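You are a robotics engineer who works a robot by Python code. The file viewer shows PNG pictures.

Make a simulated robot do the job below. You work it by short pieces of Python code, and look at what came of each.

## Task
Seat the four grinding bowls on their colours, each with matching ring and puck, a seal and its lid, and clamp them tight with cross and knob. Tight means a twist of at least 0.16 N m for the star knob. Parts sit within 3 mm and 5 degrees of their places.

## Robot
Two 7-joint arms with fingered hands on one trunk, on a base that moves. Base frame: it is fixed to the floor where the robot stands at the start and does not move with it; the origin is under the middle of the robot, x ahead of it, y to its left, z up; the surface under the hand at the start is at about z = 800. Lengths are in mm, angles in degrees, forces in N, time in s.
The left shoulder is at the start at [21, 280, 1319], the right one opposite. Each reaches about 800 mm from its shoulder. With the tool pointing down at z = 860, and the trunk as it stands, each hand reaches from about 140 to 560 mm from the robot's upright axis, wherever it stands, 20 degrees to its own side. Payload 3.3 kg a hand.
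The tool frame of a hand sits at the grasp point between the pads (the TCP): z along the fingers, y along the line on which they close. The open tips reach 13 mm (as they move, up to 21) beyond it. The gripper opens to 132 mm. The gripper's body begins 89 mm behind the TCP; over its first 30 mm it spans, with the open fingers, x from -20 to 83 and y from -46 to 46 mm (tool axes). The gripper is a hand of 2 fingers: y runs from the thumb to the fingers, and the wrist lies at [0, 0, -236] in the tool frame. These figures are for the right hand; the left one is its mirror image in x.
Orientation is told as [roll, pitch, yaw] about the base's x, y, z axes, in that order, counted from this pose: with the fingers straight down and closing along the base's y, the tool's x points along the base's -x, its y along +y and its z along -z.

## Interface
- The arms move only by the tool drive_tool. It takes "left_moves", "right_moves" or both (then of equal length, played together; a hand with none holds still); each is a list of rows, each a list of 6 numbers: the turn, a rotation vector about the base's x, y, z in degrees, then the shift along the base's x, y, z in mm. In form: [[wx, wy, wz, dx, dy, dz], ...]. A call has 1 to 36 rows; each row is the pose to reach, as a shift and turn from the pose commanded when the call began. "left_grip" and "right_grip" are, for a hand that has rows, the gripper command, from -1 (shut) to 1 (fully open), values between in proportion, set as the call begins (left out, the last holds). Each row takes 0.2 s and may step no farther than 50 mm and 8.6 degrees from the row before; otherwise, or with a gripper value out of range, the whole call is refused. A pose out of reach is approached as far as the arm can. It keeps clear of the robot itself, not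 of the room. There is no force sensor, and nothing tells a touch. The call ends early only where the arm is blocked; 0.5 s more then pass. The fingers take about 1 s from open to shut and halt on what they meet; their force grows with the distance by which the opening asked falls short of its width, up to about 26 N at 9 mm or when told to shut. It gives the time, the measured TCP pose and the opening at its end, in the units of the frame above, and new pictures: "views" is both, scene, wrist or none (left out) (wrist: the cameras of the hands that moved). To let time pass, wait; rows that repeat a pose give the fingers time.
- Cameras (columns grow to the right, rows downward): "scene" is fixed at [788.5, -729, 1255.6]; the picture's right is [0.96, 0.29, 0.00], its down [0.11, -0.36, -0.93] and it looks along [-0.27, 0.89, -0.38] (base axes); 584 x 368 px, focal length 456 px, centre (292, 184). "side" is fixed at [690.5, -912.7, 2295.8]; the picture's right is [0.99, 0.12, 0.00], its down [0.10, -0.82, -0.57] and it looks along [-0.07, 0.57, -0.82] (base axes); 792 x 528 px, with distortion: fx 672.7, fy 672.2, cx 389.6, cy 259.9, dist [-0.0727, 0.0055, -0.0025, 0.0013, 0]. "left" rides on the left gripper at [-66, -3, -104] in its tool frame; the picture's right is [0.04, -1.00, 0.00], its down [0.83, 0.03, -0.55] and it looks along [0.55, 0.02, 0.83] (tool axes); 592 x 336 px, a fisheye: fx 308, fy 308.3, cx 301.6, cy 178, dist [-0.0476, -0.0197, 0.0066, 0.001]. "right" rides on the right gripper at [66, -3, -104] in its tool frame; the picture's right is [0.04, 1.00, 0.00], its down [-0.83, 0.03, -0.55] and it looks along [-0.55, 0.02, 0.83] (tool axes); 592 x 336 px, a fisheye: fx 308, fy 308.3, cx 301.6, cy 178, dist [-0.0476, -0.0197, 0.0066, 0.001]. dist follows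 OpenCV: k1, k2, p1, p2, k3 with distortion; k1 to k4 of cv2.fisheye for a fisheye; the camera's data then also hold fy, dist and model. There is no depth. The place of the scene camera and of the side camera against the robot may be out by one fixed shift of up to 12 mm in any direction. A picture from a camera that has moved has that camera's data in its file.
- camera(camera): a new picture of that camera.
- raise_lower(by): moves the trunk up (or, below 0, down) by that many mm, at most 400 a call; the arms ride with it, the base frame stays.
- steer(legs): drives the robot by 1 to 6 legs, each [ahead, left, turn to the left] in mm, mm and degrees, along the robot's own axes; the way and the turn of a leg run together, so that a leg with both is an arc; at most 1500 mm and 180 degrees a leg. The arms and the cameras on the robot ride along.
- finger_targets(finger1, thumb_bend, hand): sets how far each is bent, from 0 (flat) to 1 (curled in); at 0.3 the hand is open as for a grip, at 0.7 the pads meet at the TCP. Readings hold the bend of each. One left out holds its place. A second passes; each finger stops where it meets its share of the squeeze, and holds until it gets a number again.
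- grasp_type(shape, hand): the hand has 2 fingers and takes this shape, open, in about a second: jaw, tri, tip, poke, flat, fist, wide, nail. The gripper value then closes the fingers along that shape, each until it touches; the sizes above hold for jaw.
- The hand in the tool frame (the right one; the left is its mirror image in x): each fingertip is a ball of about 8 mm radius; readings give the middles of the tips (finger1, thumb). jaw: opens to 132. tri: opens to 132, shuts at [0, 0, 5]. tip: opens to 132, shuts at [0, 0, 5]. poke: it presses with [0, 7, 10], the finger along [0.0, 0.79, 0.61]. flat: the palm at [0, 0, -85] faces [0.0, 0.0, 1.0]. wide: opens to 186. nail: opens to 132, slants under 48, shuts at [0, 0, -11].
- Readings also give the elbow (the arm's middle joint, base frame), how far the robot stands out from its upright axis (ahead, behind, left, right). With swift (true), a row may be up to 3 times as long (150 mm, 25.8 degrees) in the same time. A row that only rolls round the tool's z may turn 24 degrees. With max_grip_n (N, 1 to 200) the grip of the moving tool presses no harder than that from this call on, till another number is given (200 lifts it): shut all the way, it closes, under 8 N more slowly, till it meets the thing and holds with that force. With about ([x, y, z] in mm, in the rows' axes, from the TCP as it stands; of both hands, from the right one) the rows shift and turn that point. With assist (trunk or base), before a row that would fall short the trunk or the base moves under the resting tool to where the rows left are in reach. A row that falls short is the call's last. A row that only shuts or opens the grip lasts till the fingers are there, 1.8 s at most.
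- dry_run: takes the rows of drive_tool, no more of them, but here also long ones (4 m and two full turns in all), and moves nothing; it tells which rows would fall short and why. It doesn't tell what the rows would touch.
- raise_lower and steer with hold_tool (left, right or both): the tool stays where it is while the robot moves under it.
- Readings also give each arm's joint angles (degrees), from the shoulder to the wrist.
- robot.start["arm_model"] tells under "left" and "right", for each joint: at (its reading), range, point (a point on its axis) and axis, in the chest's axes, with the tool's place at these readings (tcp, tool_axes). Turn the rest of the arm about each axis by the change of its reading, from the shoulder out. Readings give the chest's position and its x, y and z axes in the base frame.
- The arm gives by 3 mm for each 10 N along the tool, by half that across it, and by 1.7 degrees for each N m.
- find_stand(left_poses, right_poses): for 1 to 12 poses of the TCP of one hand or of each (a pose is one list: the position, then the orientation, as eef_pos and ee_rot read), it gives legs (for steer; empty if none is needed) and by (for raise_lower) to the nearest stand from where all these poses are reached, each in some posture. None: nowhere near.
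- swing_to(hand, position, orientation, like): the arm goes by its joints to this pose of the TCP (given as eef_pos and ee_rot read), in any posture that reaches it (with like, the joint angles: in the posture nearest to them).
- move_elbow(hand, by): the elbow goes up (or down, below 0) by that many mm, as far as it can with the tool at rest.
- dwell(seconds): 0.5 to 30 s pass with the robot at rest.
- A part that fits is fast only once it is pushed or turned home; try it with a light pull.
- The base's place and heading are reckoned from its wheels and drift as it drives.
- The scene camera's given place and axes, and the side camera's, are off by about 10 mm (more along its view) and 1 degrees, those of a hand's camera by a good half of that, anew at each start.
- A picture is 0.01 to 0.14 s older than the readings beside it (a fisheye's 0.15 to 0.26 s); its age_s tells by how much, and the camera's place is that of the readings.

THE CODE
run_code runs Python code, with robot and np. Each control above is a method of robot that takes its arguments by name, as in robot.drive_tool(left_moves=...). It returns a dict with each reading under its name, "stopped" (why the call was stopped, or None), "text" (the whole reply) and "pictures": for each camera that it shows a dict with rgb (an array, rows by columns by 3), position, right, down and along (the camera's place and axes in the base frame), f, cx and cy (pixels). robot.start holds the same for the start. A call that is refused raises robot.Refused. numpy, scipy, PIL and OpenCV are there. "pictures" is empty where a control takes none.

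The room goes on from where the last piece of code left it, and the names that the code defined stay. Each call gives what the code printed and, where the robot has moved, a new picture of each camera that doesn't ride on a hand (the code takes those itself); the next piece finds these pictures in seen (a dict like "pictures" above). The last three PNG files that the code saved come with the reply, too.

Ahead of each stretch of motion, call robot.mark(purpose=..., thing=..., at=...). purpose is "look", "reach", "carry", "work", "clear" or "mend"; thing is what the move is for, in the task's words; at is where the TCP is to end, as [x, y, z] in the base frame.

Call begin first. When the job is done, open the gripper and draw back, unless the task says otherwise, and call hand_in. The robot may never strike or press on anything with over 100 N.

Request:
begin()

```text
The code runs in /workdir/runs/start0.
time: 0.0
left_eef_pos: [287.3, 194.0, 1135.9]
left_ee_rot: [-0.1, 0.1, 0.1]
left_finger_gap: 131.9
left_shape: jaw
left_bend: [0.3, 0.3]
left_fingertips: [[0.5, 74.3, 5.0], [-0.3, -74.5, 4.7]]
left_joint angles: [118.6, 29.7, -91.4, 129.9, -83.5, 26.8, -78.4]
left_elbow: [258.1, 398.6, 1446.7]
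right_eef_pos: [343.8, -44.5, 1132.4]
right_ee_rot: [0.1, 0.1, -0.1]
right_finger_gap: 132.0
right_shape: jaw
right_bend: [0.3, 0.3]
right_fingertips: [[-0.4, 74.6, 5.7], [0.6, -74.1, 4.5]]
right_joint angles: [118.5, -1.3, -98.8, 92.7, -79.1, 27.5, 94.5]
right_elbow: [278.8, -244.2, 1452.6]
trunk travel left (down, up): [-600.0, 161.0]
robot x, y, heading: [1.6, 3.4, -0.5]
stands out: [384.0, 280.0, 457.0, 332.0]
chest position: [5.4, 1.1, 1317.8]
chest axes: [[1.0, 0.0, -0.0085], [0.0, 1.0, -0.0009], [0.0085, 0.0009, 1.0]]
at 0 s; pictures: scene, side
```

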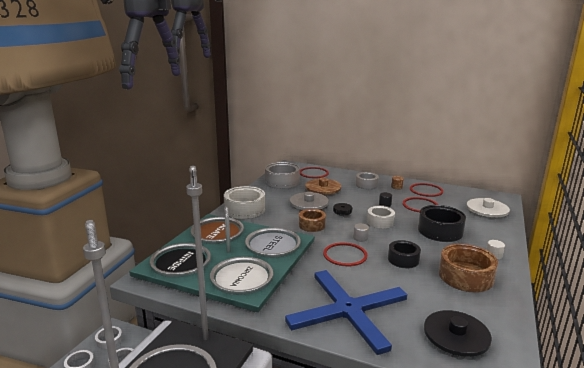

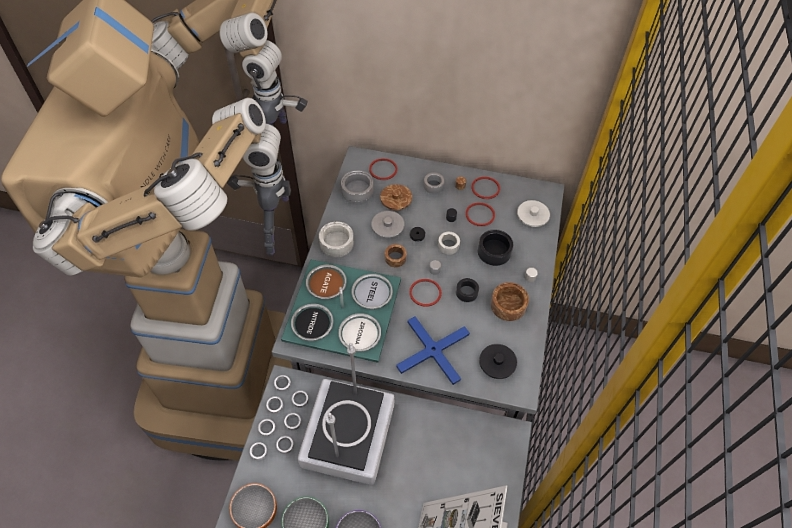

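```python
import cv2, os
from PIL import Image
print(robot.start.keys())
print(robot.start['arm_model'])
P={}
for c in ['scene','side','left','right']:
    r=robot.camera(camera=c)
    p=r['pictures'][c]
    P[c]=p
    print(c,{k:v for k,v in p.items() if k!='rgb'})
    Image.fromarray(p['rgb']).save(f'{c}0.png')
def up(im,box,s,name):
    x0,y0,x1,y1=box
    Image.fromarray(cv2.resize(im[y0:y1,x0:x1],None,fx=s,fy=s,interpolation=cv2.INTER_CUBIC)).save(name)
up(P['side']['rgb'],(260,130,580,430),4,'a.png')
up(P['left']['rgb'],(0,0,592,336),2,'b.png')
up(P['right']['rgb'],(0,0,592,336),2,'c.png')
```

```text
dict_keys(['stopped', 'text', 'time', 'left_eef_pos', 'left_ee_rot', 'left_finger_gap', 'left_shape', 'left_bend', 'left_fingertips', 'left_joint angles', 'left_elbow', 'right_eef_pos', 'right_ee_rot', 'right_finger_gap', 'right_shape', 'right_bend', 'right_fingertips', 'right_joint angles', 'right_elbow', 'trunk travel left (down, up)', 'robot x, y, heading', 'stands out', 'chest position', 'chest axes', 'pictures', 'arm_model'])
{'left': {'at': [118.6, 29.69, -91.37, 129.95, -83.54, 26.82, -78.42], 'range': [[-66.0, 170.0], [-23.0, 147.0], [-147.0, 147.0], [2.0, 144.0], [-84.0, 84.0], [-115.0, 115.0], [-172.0, 172.0]], 'point': [[15.3, 213.0, 1.1], [15.3, 279.0, 1.2], [81.8, 322.2, 37.8], [249.6, 398.5, 129.4], [245.0, 198.7, 122.0], [277.0, 192.4, 59.2], [277.6, 192.4, 4.2]], 'axis': [[0.0, -1.0, -0.0009], [-0.4818, -0.0008, 0.8763], [-0.7613, -0.4949, -0.419], [0.4713, 0.0216, -0.8817], [-0.8696, 0.1784, -0.4605], [0.1994, 0.9799, 0.003], [-0.0108, -0.0008, 0.9999]], 'slides': [False, False, False, False, False, False, False], 'tcp': [279.6, 192.6, -177.1], 'tool_axes': [[-0.9999, -0.0013, -0.0108], [-0.0013, 1.0, 0.0008], [0.0108, 0.0008, -0.9999]]}, 'right': {'at':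 [118.46, -1.33, -98.8, 92.74, -79.06, 27.54, 94.55], 'range': [[-66.0, 170.0], [-23.0, 147.0], [-147.0, 147.0], [2.0, 144.0], [-84.0, 84.0], [-115.0, 115.0], [-172.0, 172.0]], 'point': [[15.3, -215.4, 0.7], [15.3, -281.4, 0.7], [91.9, -279.4, 42.6], [272.3, -246.8, 136.2], [299.4, -49.6, 116.5], [332.7, -46.9, 54.1], [333.3, -46.9, -0.9]], 'axis': [[0.0, -1.0, -0.0009], [0.4797, 0.0008, -0.8775], [0.8772, 0.0228, 0.4795], [-0.4771, 0.1522, 0.8656], [0.8788, 0.07, 0.4721], [-0.0794, 0.9968, 0.0001], [0.011, 0.001, -0.9999]], 'slides': [False, False, False, False, False, False, False], 'tcp': [335.3, -46.7, -182.2], 'tool_axes': [[-0.9999, -0.0001, -0.011], [-0.0002, 1.0, 0.001], [0.011, 0.001, -0.9999]]}}
scene {'position': array([ 788.5, -729. , 1255.6]), 'right': array([0.9581, 0.2863, 0.    ]), 'down': array([ 0.1082, -0.3621, -0.9258]), 'along': array([-0.2651,  0.8871, -0.3779]), 'f': 456.3, 'cx': 292.0, 'cy': 184.0, 'age_s': 0.075}
side {'position': array([ 690.5, -912.7, 2295.8]), 'right': array([0.9922, 0.1247, 0.    ]), 'down': array([ 0.1025, -0.8152, -0.57  ]), 'along': array([-0.0711,  0.5655, -0.8217]), 'f': 672.7, 'cx': 389.6, 'cy': 259.9, 'fy': 672.2, 'dist': array([-0.0727,  0.0055, -0.0025,  0.0013,  0.    ]), 'model': 'radial', 'age_s': 0.1}
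left {'position': array([ 354.9,  192.2, 1239.6]), 'right': array([-3.940e-02, -9.992e-01,  7.000e-04]), 'down': array([-0.8321,  0.0332,  0.5535]), 'along': array([-0.5531,  0.0213, -0.8328]), 'f': 308.0, 'cx': 301.6, 'cy': 178.0, 'fy': 308.3, 'dist': array([-0.0476, -0.0197,  0.0066,  0.001 ]), 'model': 'fisheye', 'age_s': 0.211}
right {'position': array([ 275.7,  -47.5, 1236. ]), 'right': array([-3.970e-02,  9.993e-01,  8.000e-04]), 'down': array([0.8335, 0.0327, 0.5517]), 'along': array([ 0.5512,  0.0226, -0.8341]), 'f': 308.0, 'cx': 301.6, 'cy': 178.0, 'fy': 308.3, 'dist': array([-0.0476, -0.0197,  0.0066,  0.001 ]), 'model': 'fisheye', 'age_s': 0.163}
at 0 s; pictures: a.png, b.png, c.png
```

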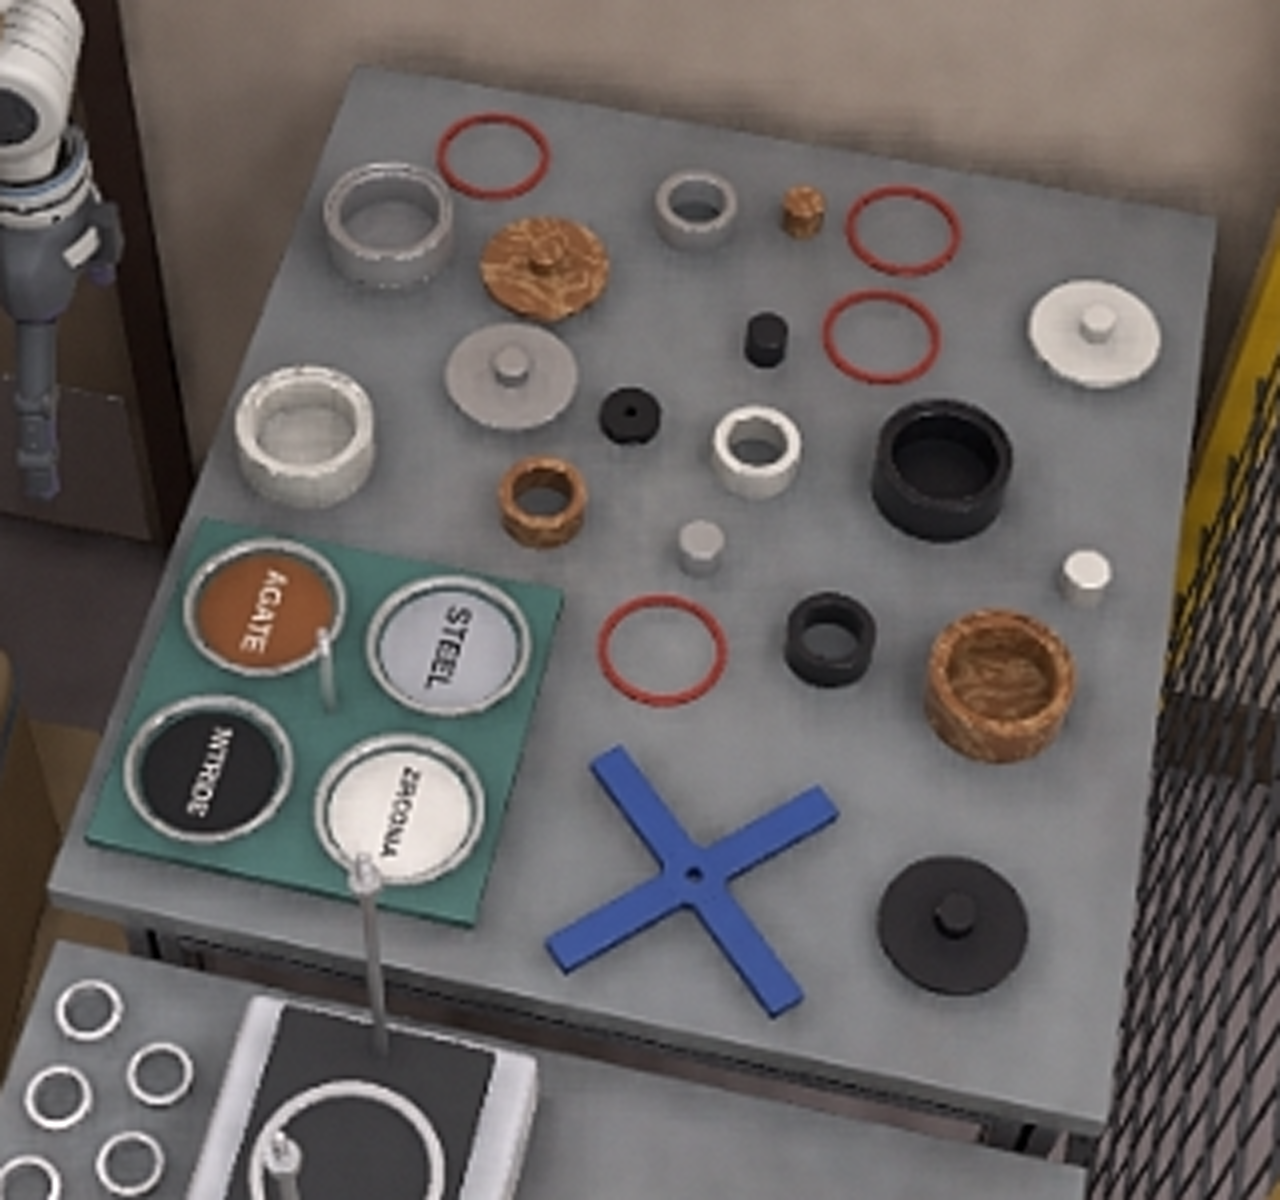

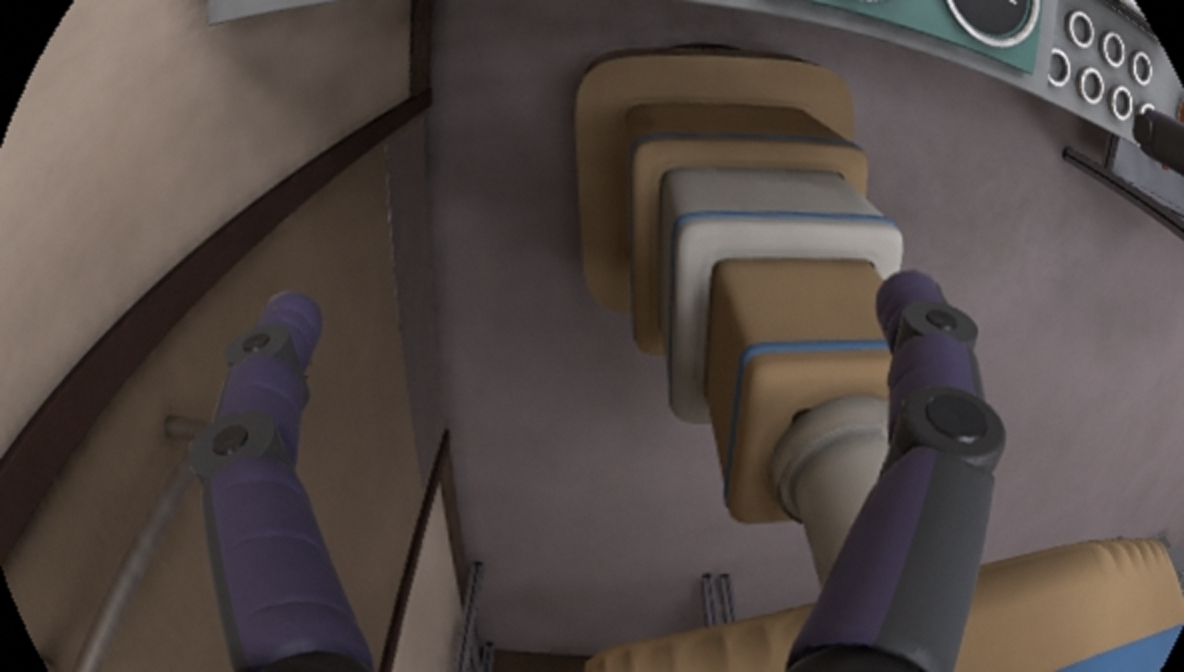

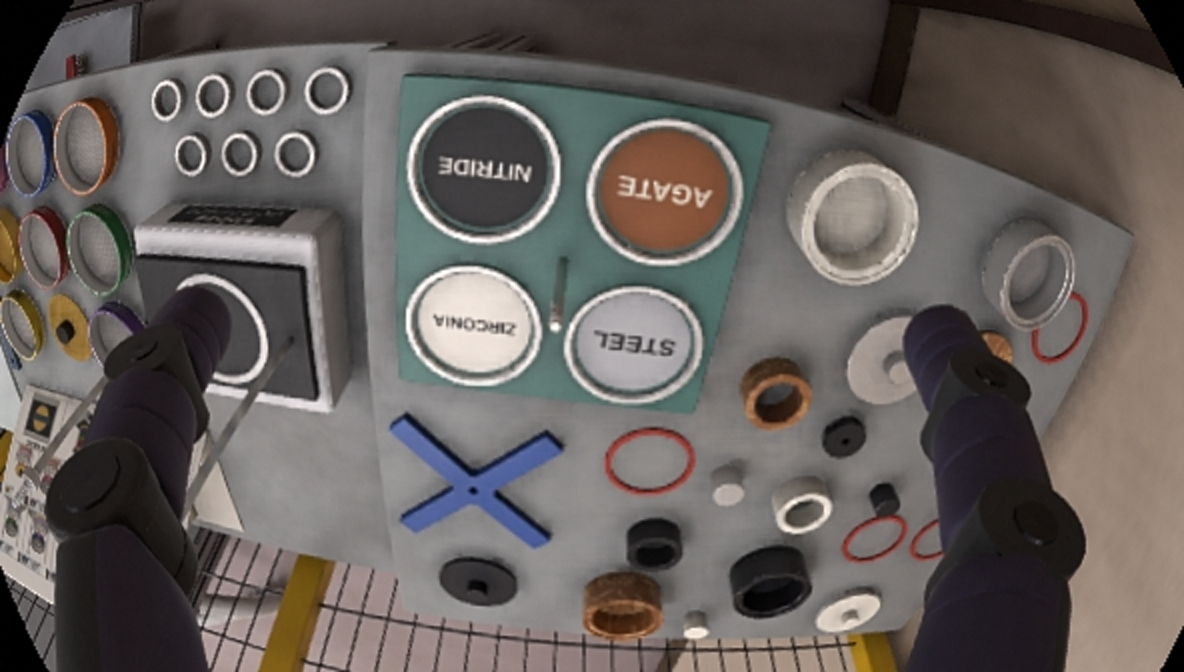

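```python
up(P['scene']['rgb'],(110,150,350,330),6,'a.png')
up(P['scene']['rgb'],(300,150,560,368),5,'b.png')
up(P['right']['rgb'],(180,20,580,336),4,'c.png')
print(robot.start['text'])
```

```text
time: 0.0
left_eef_pos: [287.3, 194.0, 1135.9]
left_ee_rot: [-0.1, 0.1, 0.1]
left_finger_gap: 131.9
left_shape: jaw
left_bend: [0.3, 0.3]
left_fingertips: [[0.5, 74.3, 5.0], [-0.3, -74.5, 4.7]]
left_joint angles: [118.6, 29.7, -91.4, 129.9, -83.5, 26.8, -78.4]
left_elbow: [258.1, 398.6, 1446.7]
right_eef_pos: [343.8, -44.5, 1132.4]
right_ee_rot: [0.1, 0.1, -0.1]
right_finger_gap: 132.0
right_shape: jaw
right_bend: [0.3, 0.3]
right_fingertips: [[-0.4, 74.6, 5.7], [0.6, -74.1, 4.5]]
right_joint angles: [118.5, -1.3, -98.8, 92.7, -79.1, 27.5, 94.5]
right_elbow: [278.8, -244.2, 1452.6]
trunk travel left (down, up): [-600.0, 161.0]
robot x, y, heading: [1.6, 3.4, -0.5]
stands out: [384.0, 280.0, 457.0, 332.0]
chest position: [5.4, 1.1, 1317.8]
chest axes: [[1.0, 0.0, -0.0085], [0.0, 1.0, -0.0009], [0.0085, 0.0009, 1.0]]
at 0 s; pictures: a.png, b.png, c.png
```

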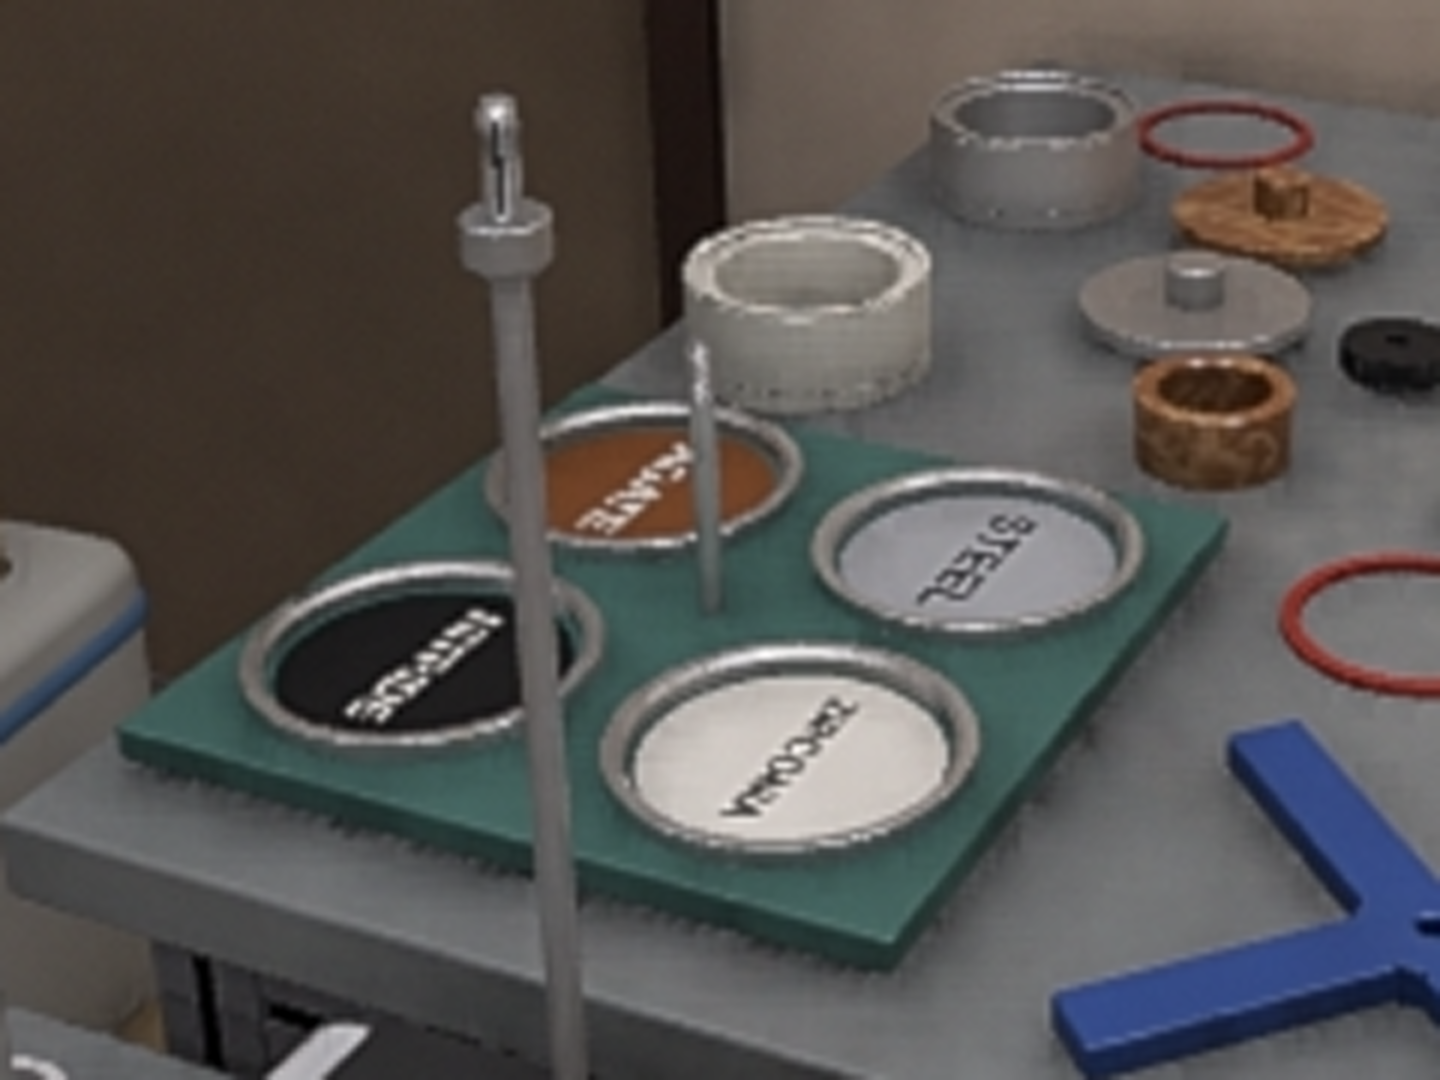

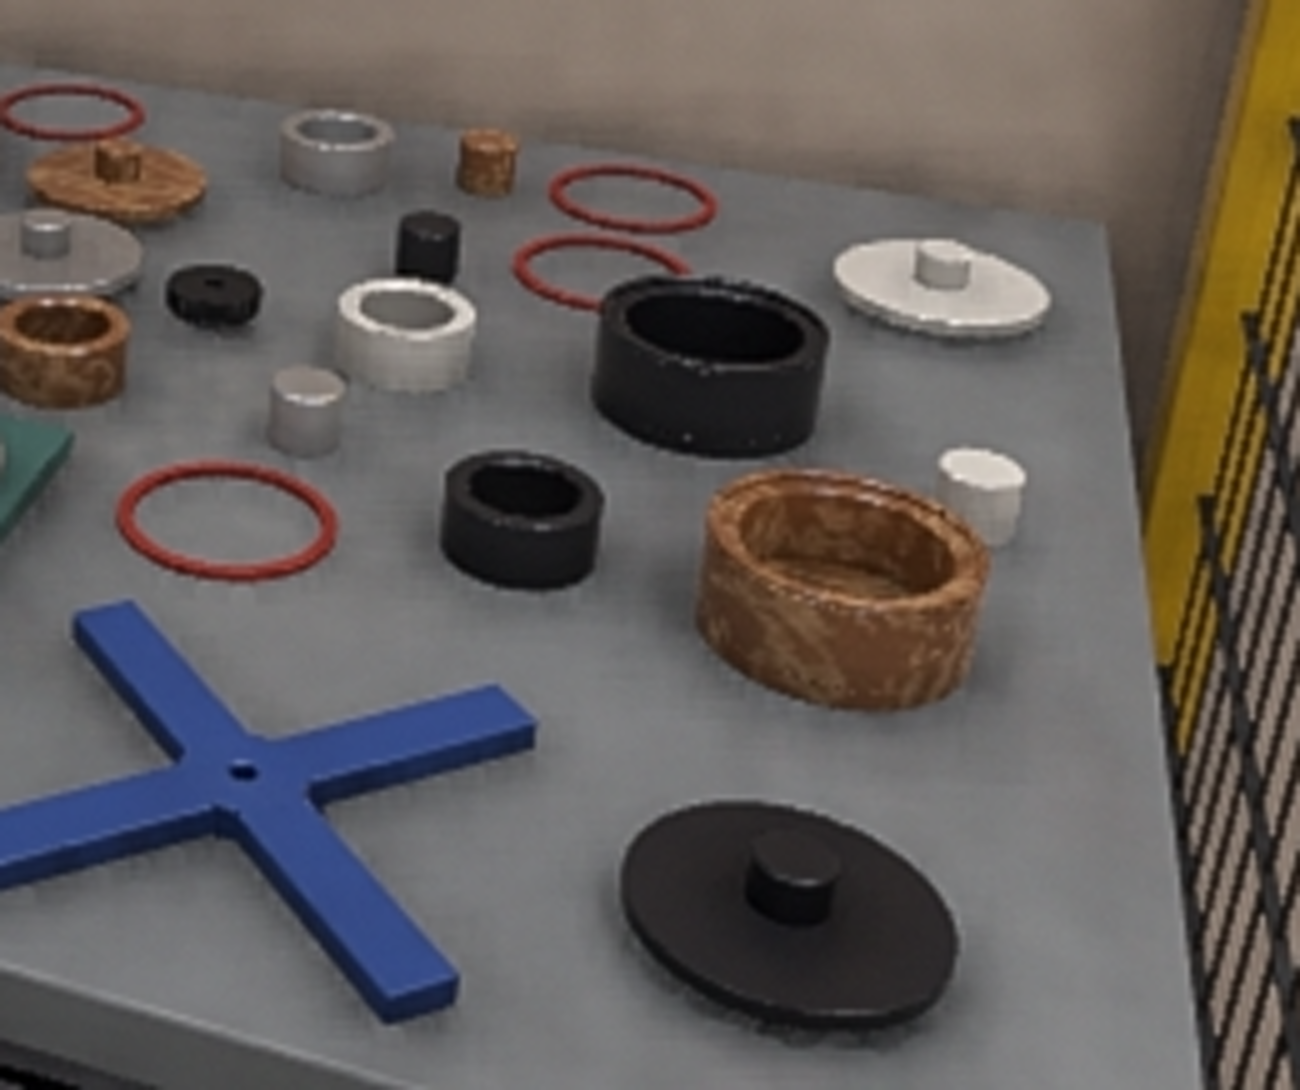

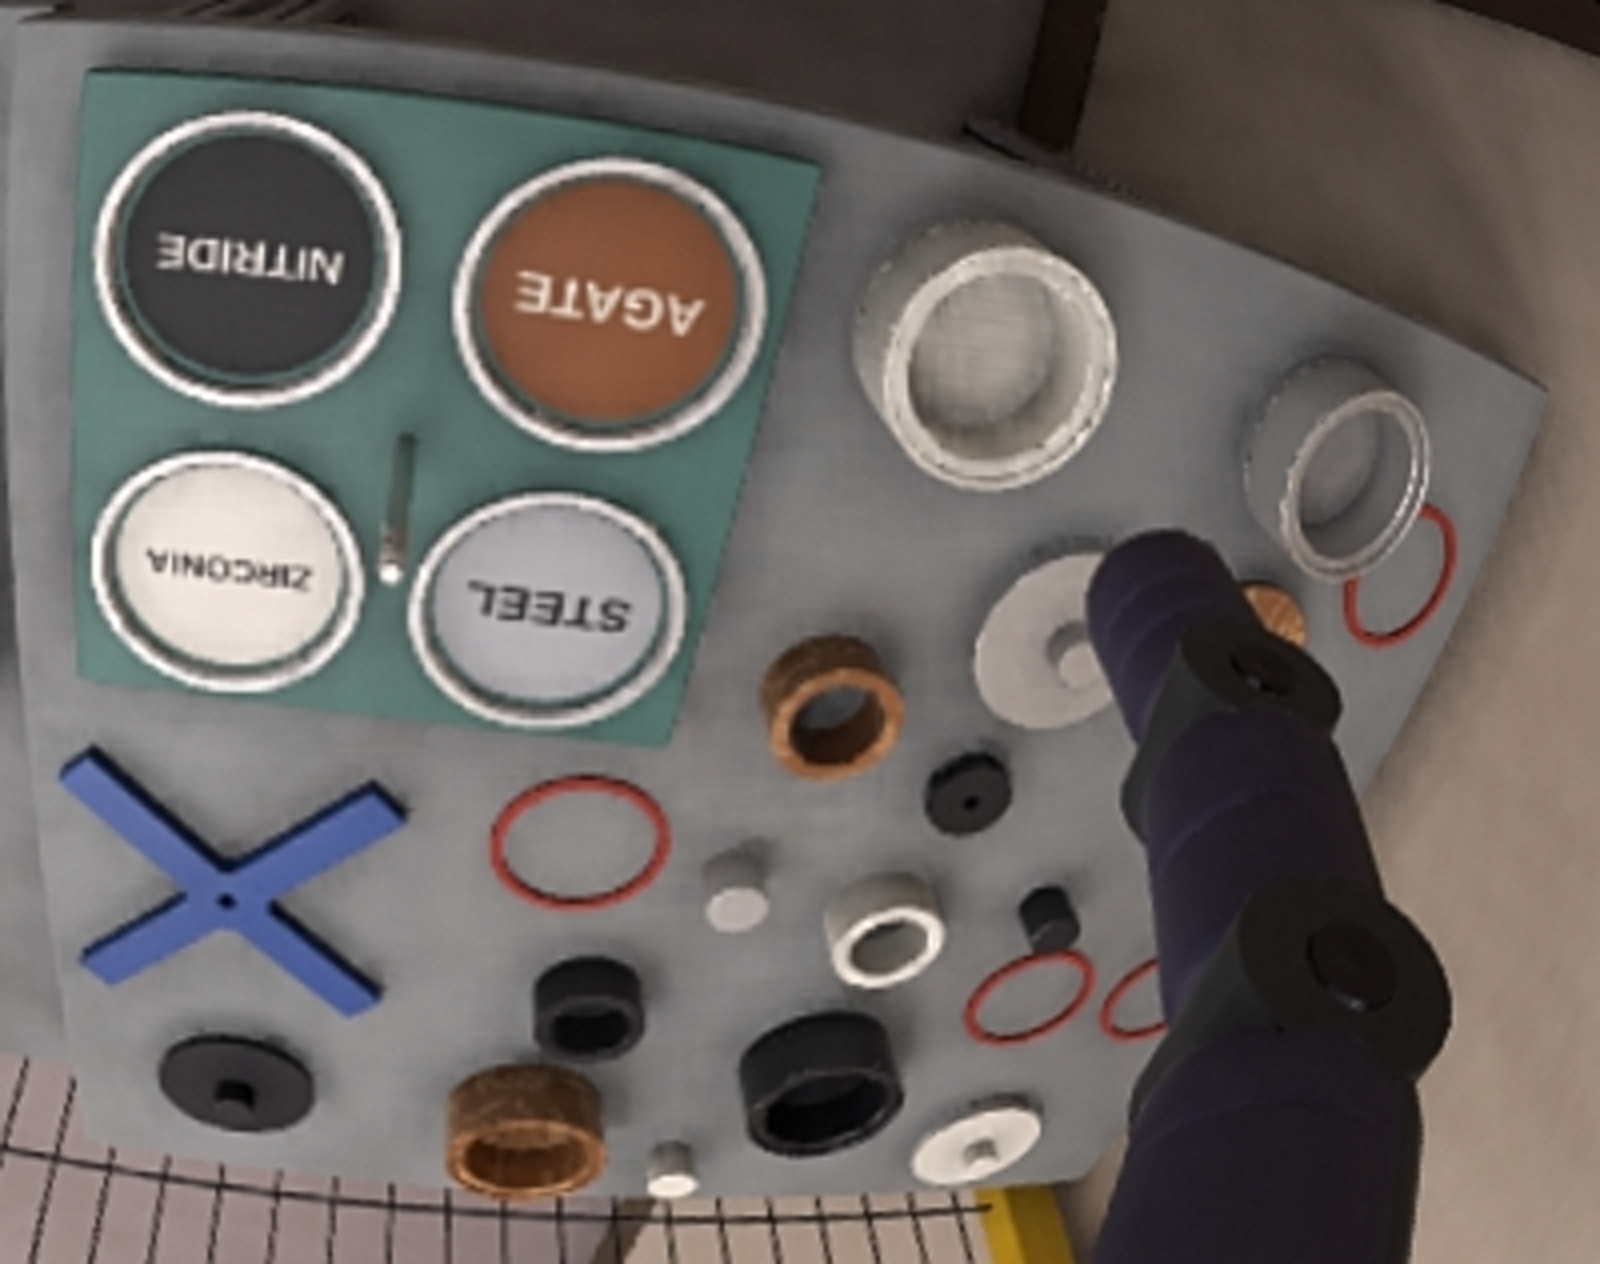

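```python
from scipy.spatial.transform import Rotation as Rot
from scipy.optimize import least_squares
import copy, pickle
def camR(p):
    R=np.array([p['right'],p['down'],p['along']],float).T
    U,_,Vt=np.linalg.svd(R); return U@Vt
class Cam:
    def __init__(s,p,R=None,t=None):
        s.p=p; s.R=camR(p) if R is None else R; s.t=np.array(p['position'],float) if t is None else t
        s.fx=p['f']; s.fy=p.get('fy',p['f']); s.cx=p['cx']; s.cy=p['cy']; s.model=p.get('model','pin'); s.d=p.get('dist',None); s.rgb=p['rgb']
    def adj(s,v): # v: rotvec(deg, cam axes), shift (cam axes)
        return Cam(s.p,s.R@Rot.from_rotvec(np.radians(v[:3])).as_matrix(),s.t+s.R@np.array(v[3:6]))
    def proj(s,X):
        X=np.atleast_2d(np.array(X,float)); c=(X-s.t)@s.R
        if s.model=='fisheye':
            r=np.hypot(c[:,0],c[:,1]); th=np.arctan2(r,c[:,2]); k=s.d
            td=th*(1+k[0]*th**2+k[1]*th**4+k[2]*th**6+k[3]*th**8)
            x=c[:,0]/np.maximum(r,1e-9)*td; y=c[:,1]/np.maximum(r,1e-9)*td
        else:
            x=c[:,0]/c[:,2]; y=c[:,1]/c[:,2]
            if s.model=='radial':
                k1,k2,p1,p2,k3=s.d; r2=x*x+y*y; f=1+k1*r2+k2*r2**2+k3*r2**3
                x,y=x*f+2*p1*x*y+p2*(r2+2*x*x), y*f+p1*(r2+2*y*y)+2*p2*x*y
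        return np.c_[s.fx*x+s.cx,s.fy*y+s.cy]
    def ray(s,uv):
        uv=np.atleast_2d(np.array(uv,float)); x=(uv[:,0]-s.cx)/s.fx; y=(uv[:,1]-s.cy)/s.fy
        if s.model=='fisheye':
            td=np.hypot(x,y); th=td.copy(); k=s.d
            for _ in range(30): th=td/(1+k[0]*th**2+k[1]*th**4+k[2]*th**6+k[3]*th**8)
            d=np.c_[x/np.maximum(td,1e-9)*np.sin(th),y/np.maximum(td,1e-9)*np.sin(th),np.cos(th)]
        else:
            if s.model=='radial':
                k1,k2,p1,p2,k3=s.d; x0,y0=x.copy(),y.copy()
                for _ in range(20):
                    r2=x*x+y*y; f=1+k1*r2+k2*r2**2+k3*r2**3
                    x,y=(x0-(2*p1*x*y+p2*(r2+2*x*x)))/f,(y0-(p1*(r2+2*y*y)+2*p2*x*y))/f
            d=np.c_[x,y,np.ones_like(x)]; d/=np.linalg.norm(d,axis=1)[:,None]
        return d@s.R.T
    def onz(s,uv,z):
        d=s.ray(uv); return s.t+d*((z-s.t[2])/d[:,2])[:,None]
C0={k:Cam(P[k]) for k in P}
S=lambda u,v:('side',(260+u/4,130+v/4))
A=lambda u,v:('scene',(110+u/6,150+v/6))
B=lambda u,v:('scene',(300+u/5,150+v/5))
Rr=lambda u,v:('right',(180+u/4,20+v/4))
obs={
'h00':[S(85,836),A(120,735),Rr(87,71)],
'h10':[S(472,917),A(890,943),Rr(78,680)],
'h11':[S(565,590),A(1228,515),Rr(668,745)],
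'h01':[S(205,519),A(595,387),Rr(822,166)],
'ptop':[S(324,633),A(699,347),Rr(390,573)],
'pbase':[S(332,706),A(711,608),Rr(407,438)],
'cross':[S(695,873),B(243,771),Rr(227,901)],
'seal1':[S(662,650),B(228,519),Rr(580,843)],
'seal2':[S(881,337),B(603,272),Rr(1030,997)],
'seal3':[S(903,231),B(633,198)],
'seal4':[S(494,156),A(1226,134),Rr(1398,575)],
'knob':[S(630,411),B(214,284),Rr(970,802)],
'puckS':[S(701,540),B(308,386),Rr(736,908)],
'puckZ':[S(1087,569),B(982,468),Rr(672,1183)],
'puckN':[S(767,330),B(429,226),Rr(1055,935)],
'puckA':[S(804,201),B(489,142)],
't01':[S(358,66),A(1040,62),Rr(1550,392)],
't11':[S(1215,216),B(1105,222)],
't00':[S(48,885),A(0,825),Rr(18,22)],
'ringA':[S(543,492),A(1215,385),Rr(836,722)],
'ringZ':[S(757,441),B(407,306),Rr(887,946)],
'ringN':[S(831,630),B(524,487),Rr(590,1025)],
'ringS':[S(696,200),B(337,130)],
'bowlZ':[S(304,420),A(808,267),Rr(1000,367)],
'bowlS':[S(388,212),A(1035,109),Rr(1355,485)],
'bowlN':[S(944,455),B(714,323),Rr(826,1108)],
'bowlA':[S(1002,668),B(848,538),Rr(528,1158)],
'lidN':[S(956,908),B(795,856),Rr(234,1104)],
'lidZ':[S(1099,318),B(944,252),Rr(984,1158)],
'lidS':[S(511,358),A(1195,264),Rr(1080,668)],
'lidA':[S(545,250),A(1282,179)],
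}
names=list(obs)
def tri(os_,C):
    Am=np.zeros((3,3));b=np.zeros(3)
    for c,uv in os_:
        d=C[c].ray(uv)[0]; M=np.eye(3)-np.outer(d,d); Am+=M; b+=M@C[c].t
    return np.linalg.solve(Am,b)
X0=np.array([tri(obs[n],C0) for n in names])
cn=['side','scene','right']
def res(v):
    C={c:C0[c].adj(v[6*i:6*i+6]) for i,c in enumerate(cn)}
    X=v[18:].reshape(-1,3); r=[]
    for n,x in zip(names,X):
        for c,uv in obs[n]: r+=list((C[c].proj(x)[0]-uv)/0.5)
    for i,c in enumerate(cn):
        sg=(0.6,10) if c!='right' else (0.35,3)
        r+=list(v[6*i:6*i+3]/sg[0])+list(v[6*i+3:6*i+6]/sg[1])
    Xd=dict(zip(names,X))
    for g in [['seal1','seal2','seal3','seal4'],['h00','h01','h10','h11','pbase'],['t00','t01','t11'],['puckS','puckZ','puckN','puckA'],['ringS','ringZ','ringN','ringA'],['bowlS','bowlZ','bowlN','bowlA']]:
        z=np.array([Xd[k][2] for k in g]); r+=list((z-z.mean())/0.3)
    r.append((Xd['t00'][2]-800)/5)
    return np.array(r)
o=least_squares(res,np.r_[np.zeros(18),X0.ravel()],loss='soft_l1')
print(o.x[:18].reshape(3,6).round(2), np.std(o.fun))
C1={c:C0[c].adj(o.x[6*i:6*i+6]) for i,c in enumerate(cn)}
X1=dict(zip(names,o.x[18:].reshape(-1,3)))
for n in names: print(n,X1[n].round(1),[ (C1[c].proj(X1[n])[0]-uv).round(1).tolist() for c,uv in obs[n]])
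```

```text
[[ 0.01 -0.13 -0.19 -0.86  0.12 -5.69]
 [ 0.39 -0.1  -0.32 -7.66 -5.47 -6.84]
 [-0.05  0.15  0.07  0.72 -1.13  4.62]] 0.5620683192448568
h00 [ 324.9 -175.4  832.9] [[0.1, -0.2], [-0.3, -0.8], [-0.2, 0.2]]
h10 [ 569.8 -202.3  833.1] [[0.3, 1.1], [0.0, 0.1], [0.5, -0.7]]
h11 [595.4  43.4 833. ] [[-0.3, -0.4], [-0.0, 0.0], [-0.1, 0.3]]
h01 [351.4  69.6 832.9] [[-0.2, -0.7], [-0.6, -0.1], [-0.1, 0.4]]
ptop [461.1 -66.5 924. ] [[0.0, -0.2], [0.3, -0.1], [-0.2, -0.2]]
pbase [459.6 -65.6 833.1] [[-0.4, 0.4], [0.2, 0.9], [0.4, -0.0]]
cross [ 699.  -151.7  831.4] [[-0.2, -0.1], [0.3, -0.1], [-0.1, -0.2]]
seal1 [663.4  13.1 820.8] [[0.1, -0.3], [-0.1, 0.2], [-0.1, 0.0]]
seal2 [790.4 290.6 820.7] [[-0.1, -0.2], [0.1, -0.0], [-0.1, -0.1]]
seal3 [801.2 390.2 820.7] [[-0.0, 0.1], [0.0, -0.1]]
seal4 [498.  423.4 820.7] [[0.0, 0.3], [-0.2, 0.3], [0.4, 0.2]]
knob [623.4 190.4 836.2] [[0.1, 0.1], [0.1, -0.3], [-0.1, -0.2]]
puckS [681.2  86.  844.3] [[0.2, -0.2], [0.0, -0.0], [-0.1, -0.3]]
puckZ [932.6  94.7 844.3] [[-0.0, -0.0], [0.1, -0.0], [-0.0, -0.2]]
puckN [710.1 266.9 844.3] [[-0.0, -0.0], [0.1, -0.3], [-0.2, -0.2]]
puckA [727.5 388.1 844.3] [[-0.0, 0.2], [0.0, -0.4]]
t01 [382.  507.1 817.3] [[-0.0, -0.3], [0.3, 0.1], [-0.3, -0.3]]
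t11 [1028.3  437.7  817.2] [[0.1, 0.1], [-0.1, -0.1]]
t00 [ 305.8 -205.6  817.2] [[0.0, 0.4], [0.1, -0.2], [0.0, -0.1]]
ringA [572.8 110.4 845.1] [[-0.2, -0.2], [-0.3, 0.6], [0.1, 0.5]]
ringZ [710.8 170.  845.2] [[-0.0, -0.0], [0.0, 0.4], [0.1, -0.1]]
ringN [769.4  26.7 845.1] [[-0.1, -0.3], [-0.1, 0.2], [-0.1, 0.3]]
ringS [650.8 378.6 845.1] [[0.1, 0.1], [-0.1, -0.3]]
bowlZ [408.3 137.7 858.2] [[-0.0, 0.3], [-0.1, 0.5], [0.3, 0.1]]
bowlS [436.2 327.8 858.2] [[0.3, 0.1], [-0.1, 0.7], [0.2, -0.1]]
bowlN [834.9 165.6 858.1] [[0.0, -0.3], [-0.1, -0.1], [-0.2, 0.2]]
bowlA [878.3   2.1 858.1] [[0.2, 0.2], [-0.1, -0.3], [-0.0, -0.0]]
lidN [ 857.1 -163.   844.8] [[0.0, 0.2], [-0.2, 0.1], [0.3, 0.6]]
lidZ [938.6 309.7 842. ] [[-0.3, -0.1], [0.1, 0.2], [0.1, 0.2]]
lidS [538.8 215.  848.4] [[0.3, 0.4], [0.2, -1.0], [-0.0, -0.4]]
lidA [548.7 319.6 843.6] [[0.0, -0.0], [-0.0, 0.0]]
at 0 s; pictures: none, as the robot has not moved
```

```python
print('rod1',tri([('scene',(194,167)),('side',(350.5,344.5))],C1))
print('rod2',tri([('scene',(91,222)),('side',(329,414))],C1))
for hand in ['left','right']:
    for n in ['ptop','bowlZ','bowlS','seal4','cross','seal1','seal3','bowlN','bowlA','lidN','lidZ','puckZ']:
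        p=X1[n]
        try:
            r=robot.find_stand(**{hand+'_poses':[[p[0],p[1],850,0,0,0]]})
            print(hand,n,r['text'].replace('\n',' | ')[:250])
        except Exception as e: print(hand,n,'EXC',e)
up(P['side']['rgb'],(0,0,400,528),2.5,'a.png')
up(P['scene']['rgb'],(0,0,584,368),2.5,'b.png')
```

```text
rod1 [ 531.22576937 -296.49623128 1086.01485374]
rod2 [ 513.98976216 -448.64768933 1085.59730504]
left ptop legs: [[0.0, 0.0, -30.0]] | by: -100.0
left bowlZ legs: [] | by: -100.0
left bowlS legs: [] | by: -100.0
left seal4 legs: [[75.0, 0.0, 0.0]] | by: -100.0
left cross legs: [[75.0, 0.0, 0.0], [0.0, 0.0, -60.0]] | by: -200.0
left seal1 legs: [[0.0, 0.0, -60.0]] | by: -100.0
left seal3 legs: [[225.0, 225.0, 0.0], [0.0, 0.0, -30.0]] | by: -100.0
left bowlN legs: [[150.0, 75.0, 0.0], [0.0, 0.0, -60.0]] | by: -100.0
left bowlA legs: [[150.0, 75.0, 0.0], [0.0, 0.0, -90.0]] | by: -200.0
left lidN legs: [[225.0, 150.0, 0.0], [0.0, 0.0, -90.0]] | by: -200.0
left lidZ legs: [[225.0, 150.0, 0.0], [0.0, 0.0, -60.0]] | by: -200.0
left puckZ legs: [[225.0, 150.0, 0.0], [0.0, 0.0, -90.0]] | by: -200.0
right ptop legs: [[75.0, 0.0, 0.0]] | by: -100.0
right bowlZ legs: [[150.0, 150.0, 0.0]] | by: 0.0
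right bowlS legs: [[150.0, 225.0, 0.0], [0.0, 0.0, 15.0]] | by: -100.0
right seal4 legs: [[75.0, 150.0, 0.0], [0.0, 0.0, 60.0]] | by: -100.0
right cross legs: [[225.0, 150.0, 0.0]] | by: -200.0
right seal1 legs: [[225.0, 225.0, 0.0]] | by: -100.0
right seal3 legs: [[225.0, 225.0, 0.0], [0.0, 0.0, 60.0]] | by: -100.0
right bowlN legs: [[150.0, 150.0, 0.0], [0.0, 0.0, 60.0]] | by: -200.0
right bowlA legs: [[225.0, 225.0, 0.0], [0.0, 0.0, 60.0]] | by: -100.0
right lidN legs: [[225.0, 150.0, 0.0], [0.0, 0.0, 60.0]] | by: -200.0
right lidZ legs: [[225.0, 150.0, 0.0], [0.0, 0.0, 90.0]] | by: -200.0
right puckZ legs: [[225.0, 150.0, 0.0], [0.0, 0.0, 60.0]] | by: -200.0
at 0 s; pictures: scene, side, a.png, b.png
```

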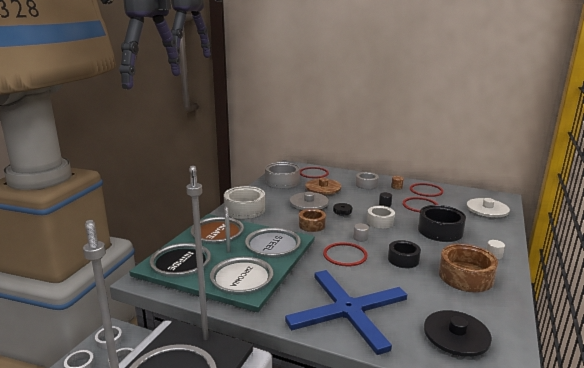

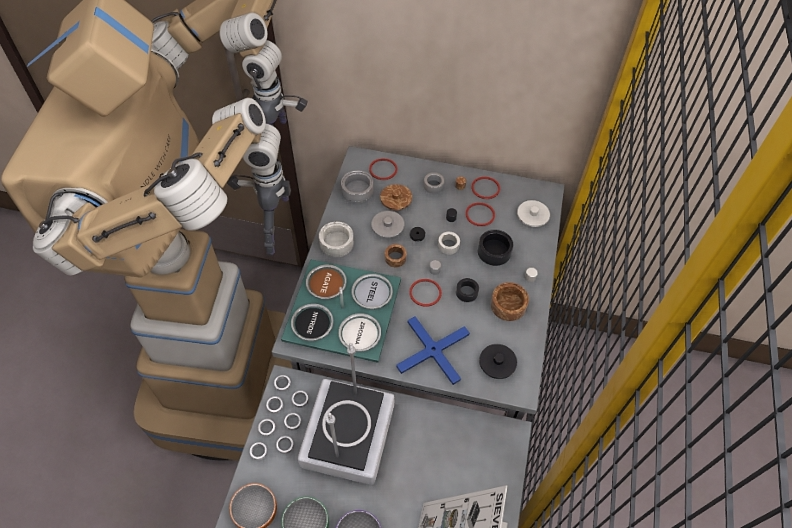

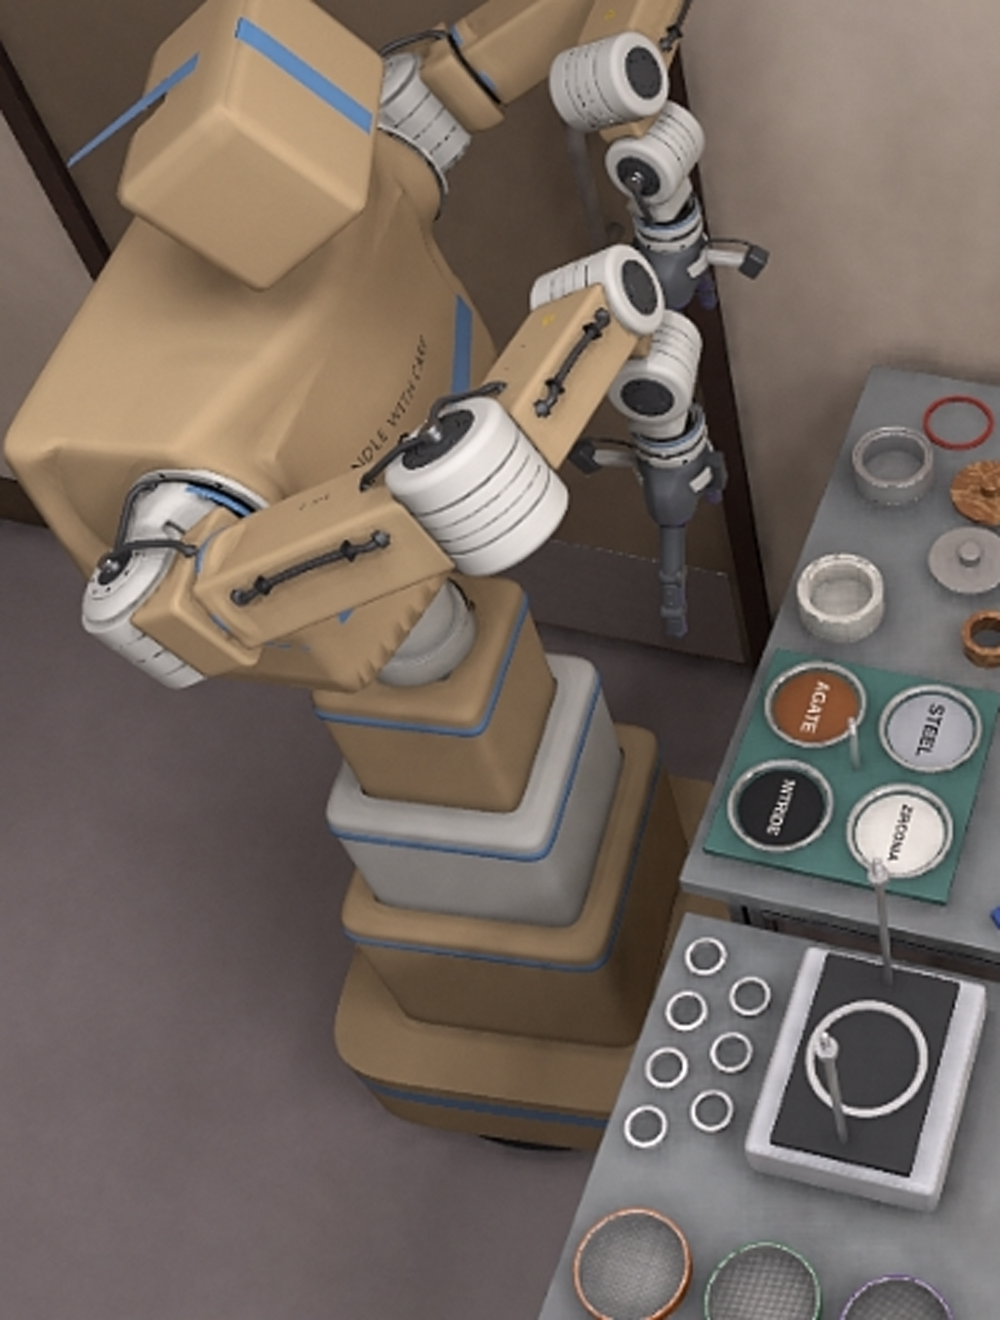

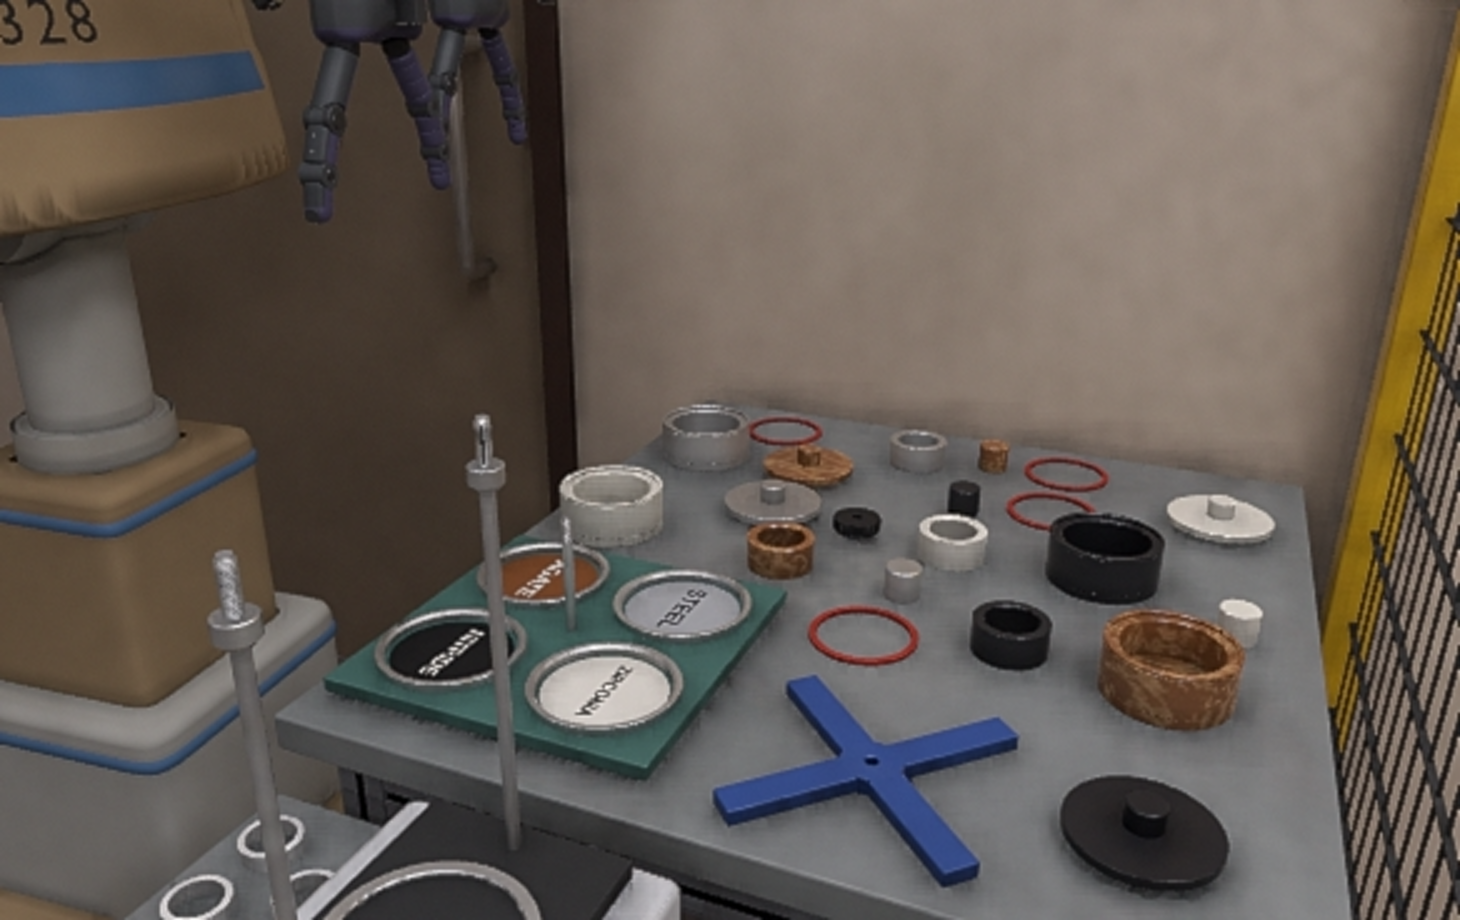

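```python
AM=robot.start['arm_model']
def fk_chain(hand,q):
    m=AM[hand]; R=np.eye(3); t=np.zeros(3); pts=[]; axs=[]
    for i in range(7):
        a=np.array(m['axis'][i]); a=a/np.linalg.norm(a); p=np.array(m['point'][i])
        pts.append(R@p+t); axs.append(R@a)
        Ri=Rot.from_rotvec(a*np.radians(q[i]-m['at'][i])).as_matrix()
        t=t+R@(p-Ri@p); R=R@Ri
    T=np.array(m['tool_axes']).T
    return R@np.array(m['tcp'])+t, R@T, np.array(pts), np.array(axs)
for h in ['left','right']:
    p,R,pts,axs=fk_chain(h,np.zeros(7)); print(h,p.round(1),'\n',R.round(2),'\n',pts.round(1),'\n',axs.round(2))
def Z(n,z=840,rot=(0,0,0)): return [X1[n][0],X1[n][1],z,*rot]
seats=[[395,-120,870,0,0,0],[515,-133,870,0,0,0],[528,-12,870,0,0,0],[407,0,870,0,0,0]]
for L in [['bowlN','bowlA','puckZ','lidZ','lidN','seal3'],['bowlN','bowlA','puckZ','lidZ','lidN','seal3','seal4','lidS'],['bowlN','bowlA','puckZ','lidZ','lidN','seal3','bowlZ','bowlS']]:
    r=robot.find_stand(left_poses=[Z(n) for n in L]+seats); print(L,r['text'])
for L in [['bowlN','bowlA','puckZ','lidZ','lidN','seal3']]:
    r=robot.find_stand(right_poses=[Z(n) for n in L]+seats); print(L,r['text'])
r=robot.find_stand(left_poses=[Z('bowlZ'),Z('bowlS')]+seats); print(r['text'])
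up(P['scene']['rgb'],(100,270,330,368),6,'a.png')
up(P['left']['rgb'],(200,0,592,336),3.5,'b.png')
up(P['side']['rgb'],(230,300,560,450),4.5,'c.png')
```

```text
left [  18.2  279.7 -795.1] 
 [[ 0.  1.  0.]
 [ 1. -0.  0.]
 [ 0.  0. -1.]] 
 [[  15.3  213.     1.1]
 [  15.3  279.     1.1]
 [  15.6  279.   -86.2]
 [  44.7  279.3 -290. ]
 [  17.1  279.4 -488.1]
 [  17.3  279.4 -558.8]
 [  17.5  279.5 -613.8]] 
 [[ 0. -1. -0.]
 [ 1. -0.  0.]
 [-0. -0.  1.]
 [-0. -1. -0.]
 [ 1. -0.  0.]
 [-0. -1. -0.]
 [-0. -0.  1.]]
right [  18.2 -280.6 -795.7] 
 [[-0.  1.  0.]
 [ 1.  0.  0.]
 [ 0.  0. -1.]] 
 [[ 1.530e+01 -2.154e+02  7.000e-01]
 [ 1.540e+01 -2.814e+02  6.000e-01]
 [ 1.570e+01 -2.813e+02 -8.670e+01]
 [ 4.470e+01 -2.810e+02 -2.905e+02]
 [ 1.710e+01 -2.809e+02 -4.886e+02]
 [ 1.730e+01 -2.808e+02 -5.594e+02]
 [ 1.750e+01 -2.807e+02 -6.144e+02]] 
 [[ 0. -1. -0.]
 [-1.  0. -0.]
 [ 0.  0. -1.]
 [ 0. -1. -0.]
 [-1. -0. -0.]
 [ 0. -1. -0.]
 [ 0.  0. -1.]]
['bowlN', 'bowlA', 'puckZ', 'lidZ', 'lidN', 'seal3'] legs: [[225.0, 225.0, 0.0], [0.0, 0.0, -90.0]]
by: -100.0
['bowlN', 'bowlA', 'puckZ', 'lidZ', 'lidN', 'seal3', 'seal4', 'lidS'] legs: None
by: None
['bowlN', 'bowlA', 'puckZ', 'lidZ', 'lidN', 'seal3', 'bowlZ', 'bowlS'] legs: None
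by: None
['bowlN', 'bowlA', 'puckZ', 'lidZ', 'lidN', 'seal3'] legs: None
by: None
legs: [[0.0, -75.0, 0.0], [0.0, 0.0, -30.0]]
by: -200.0
at 0 s; pictures: scene, side, a.png, b.png, c.png
```

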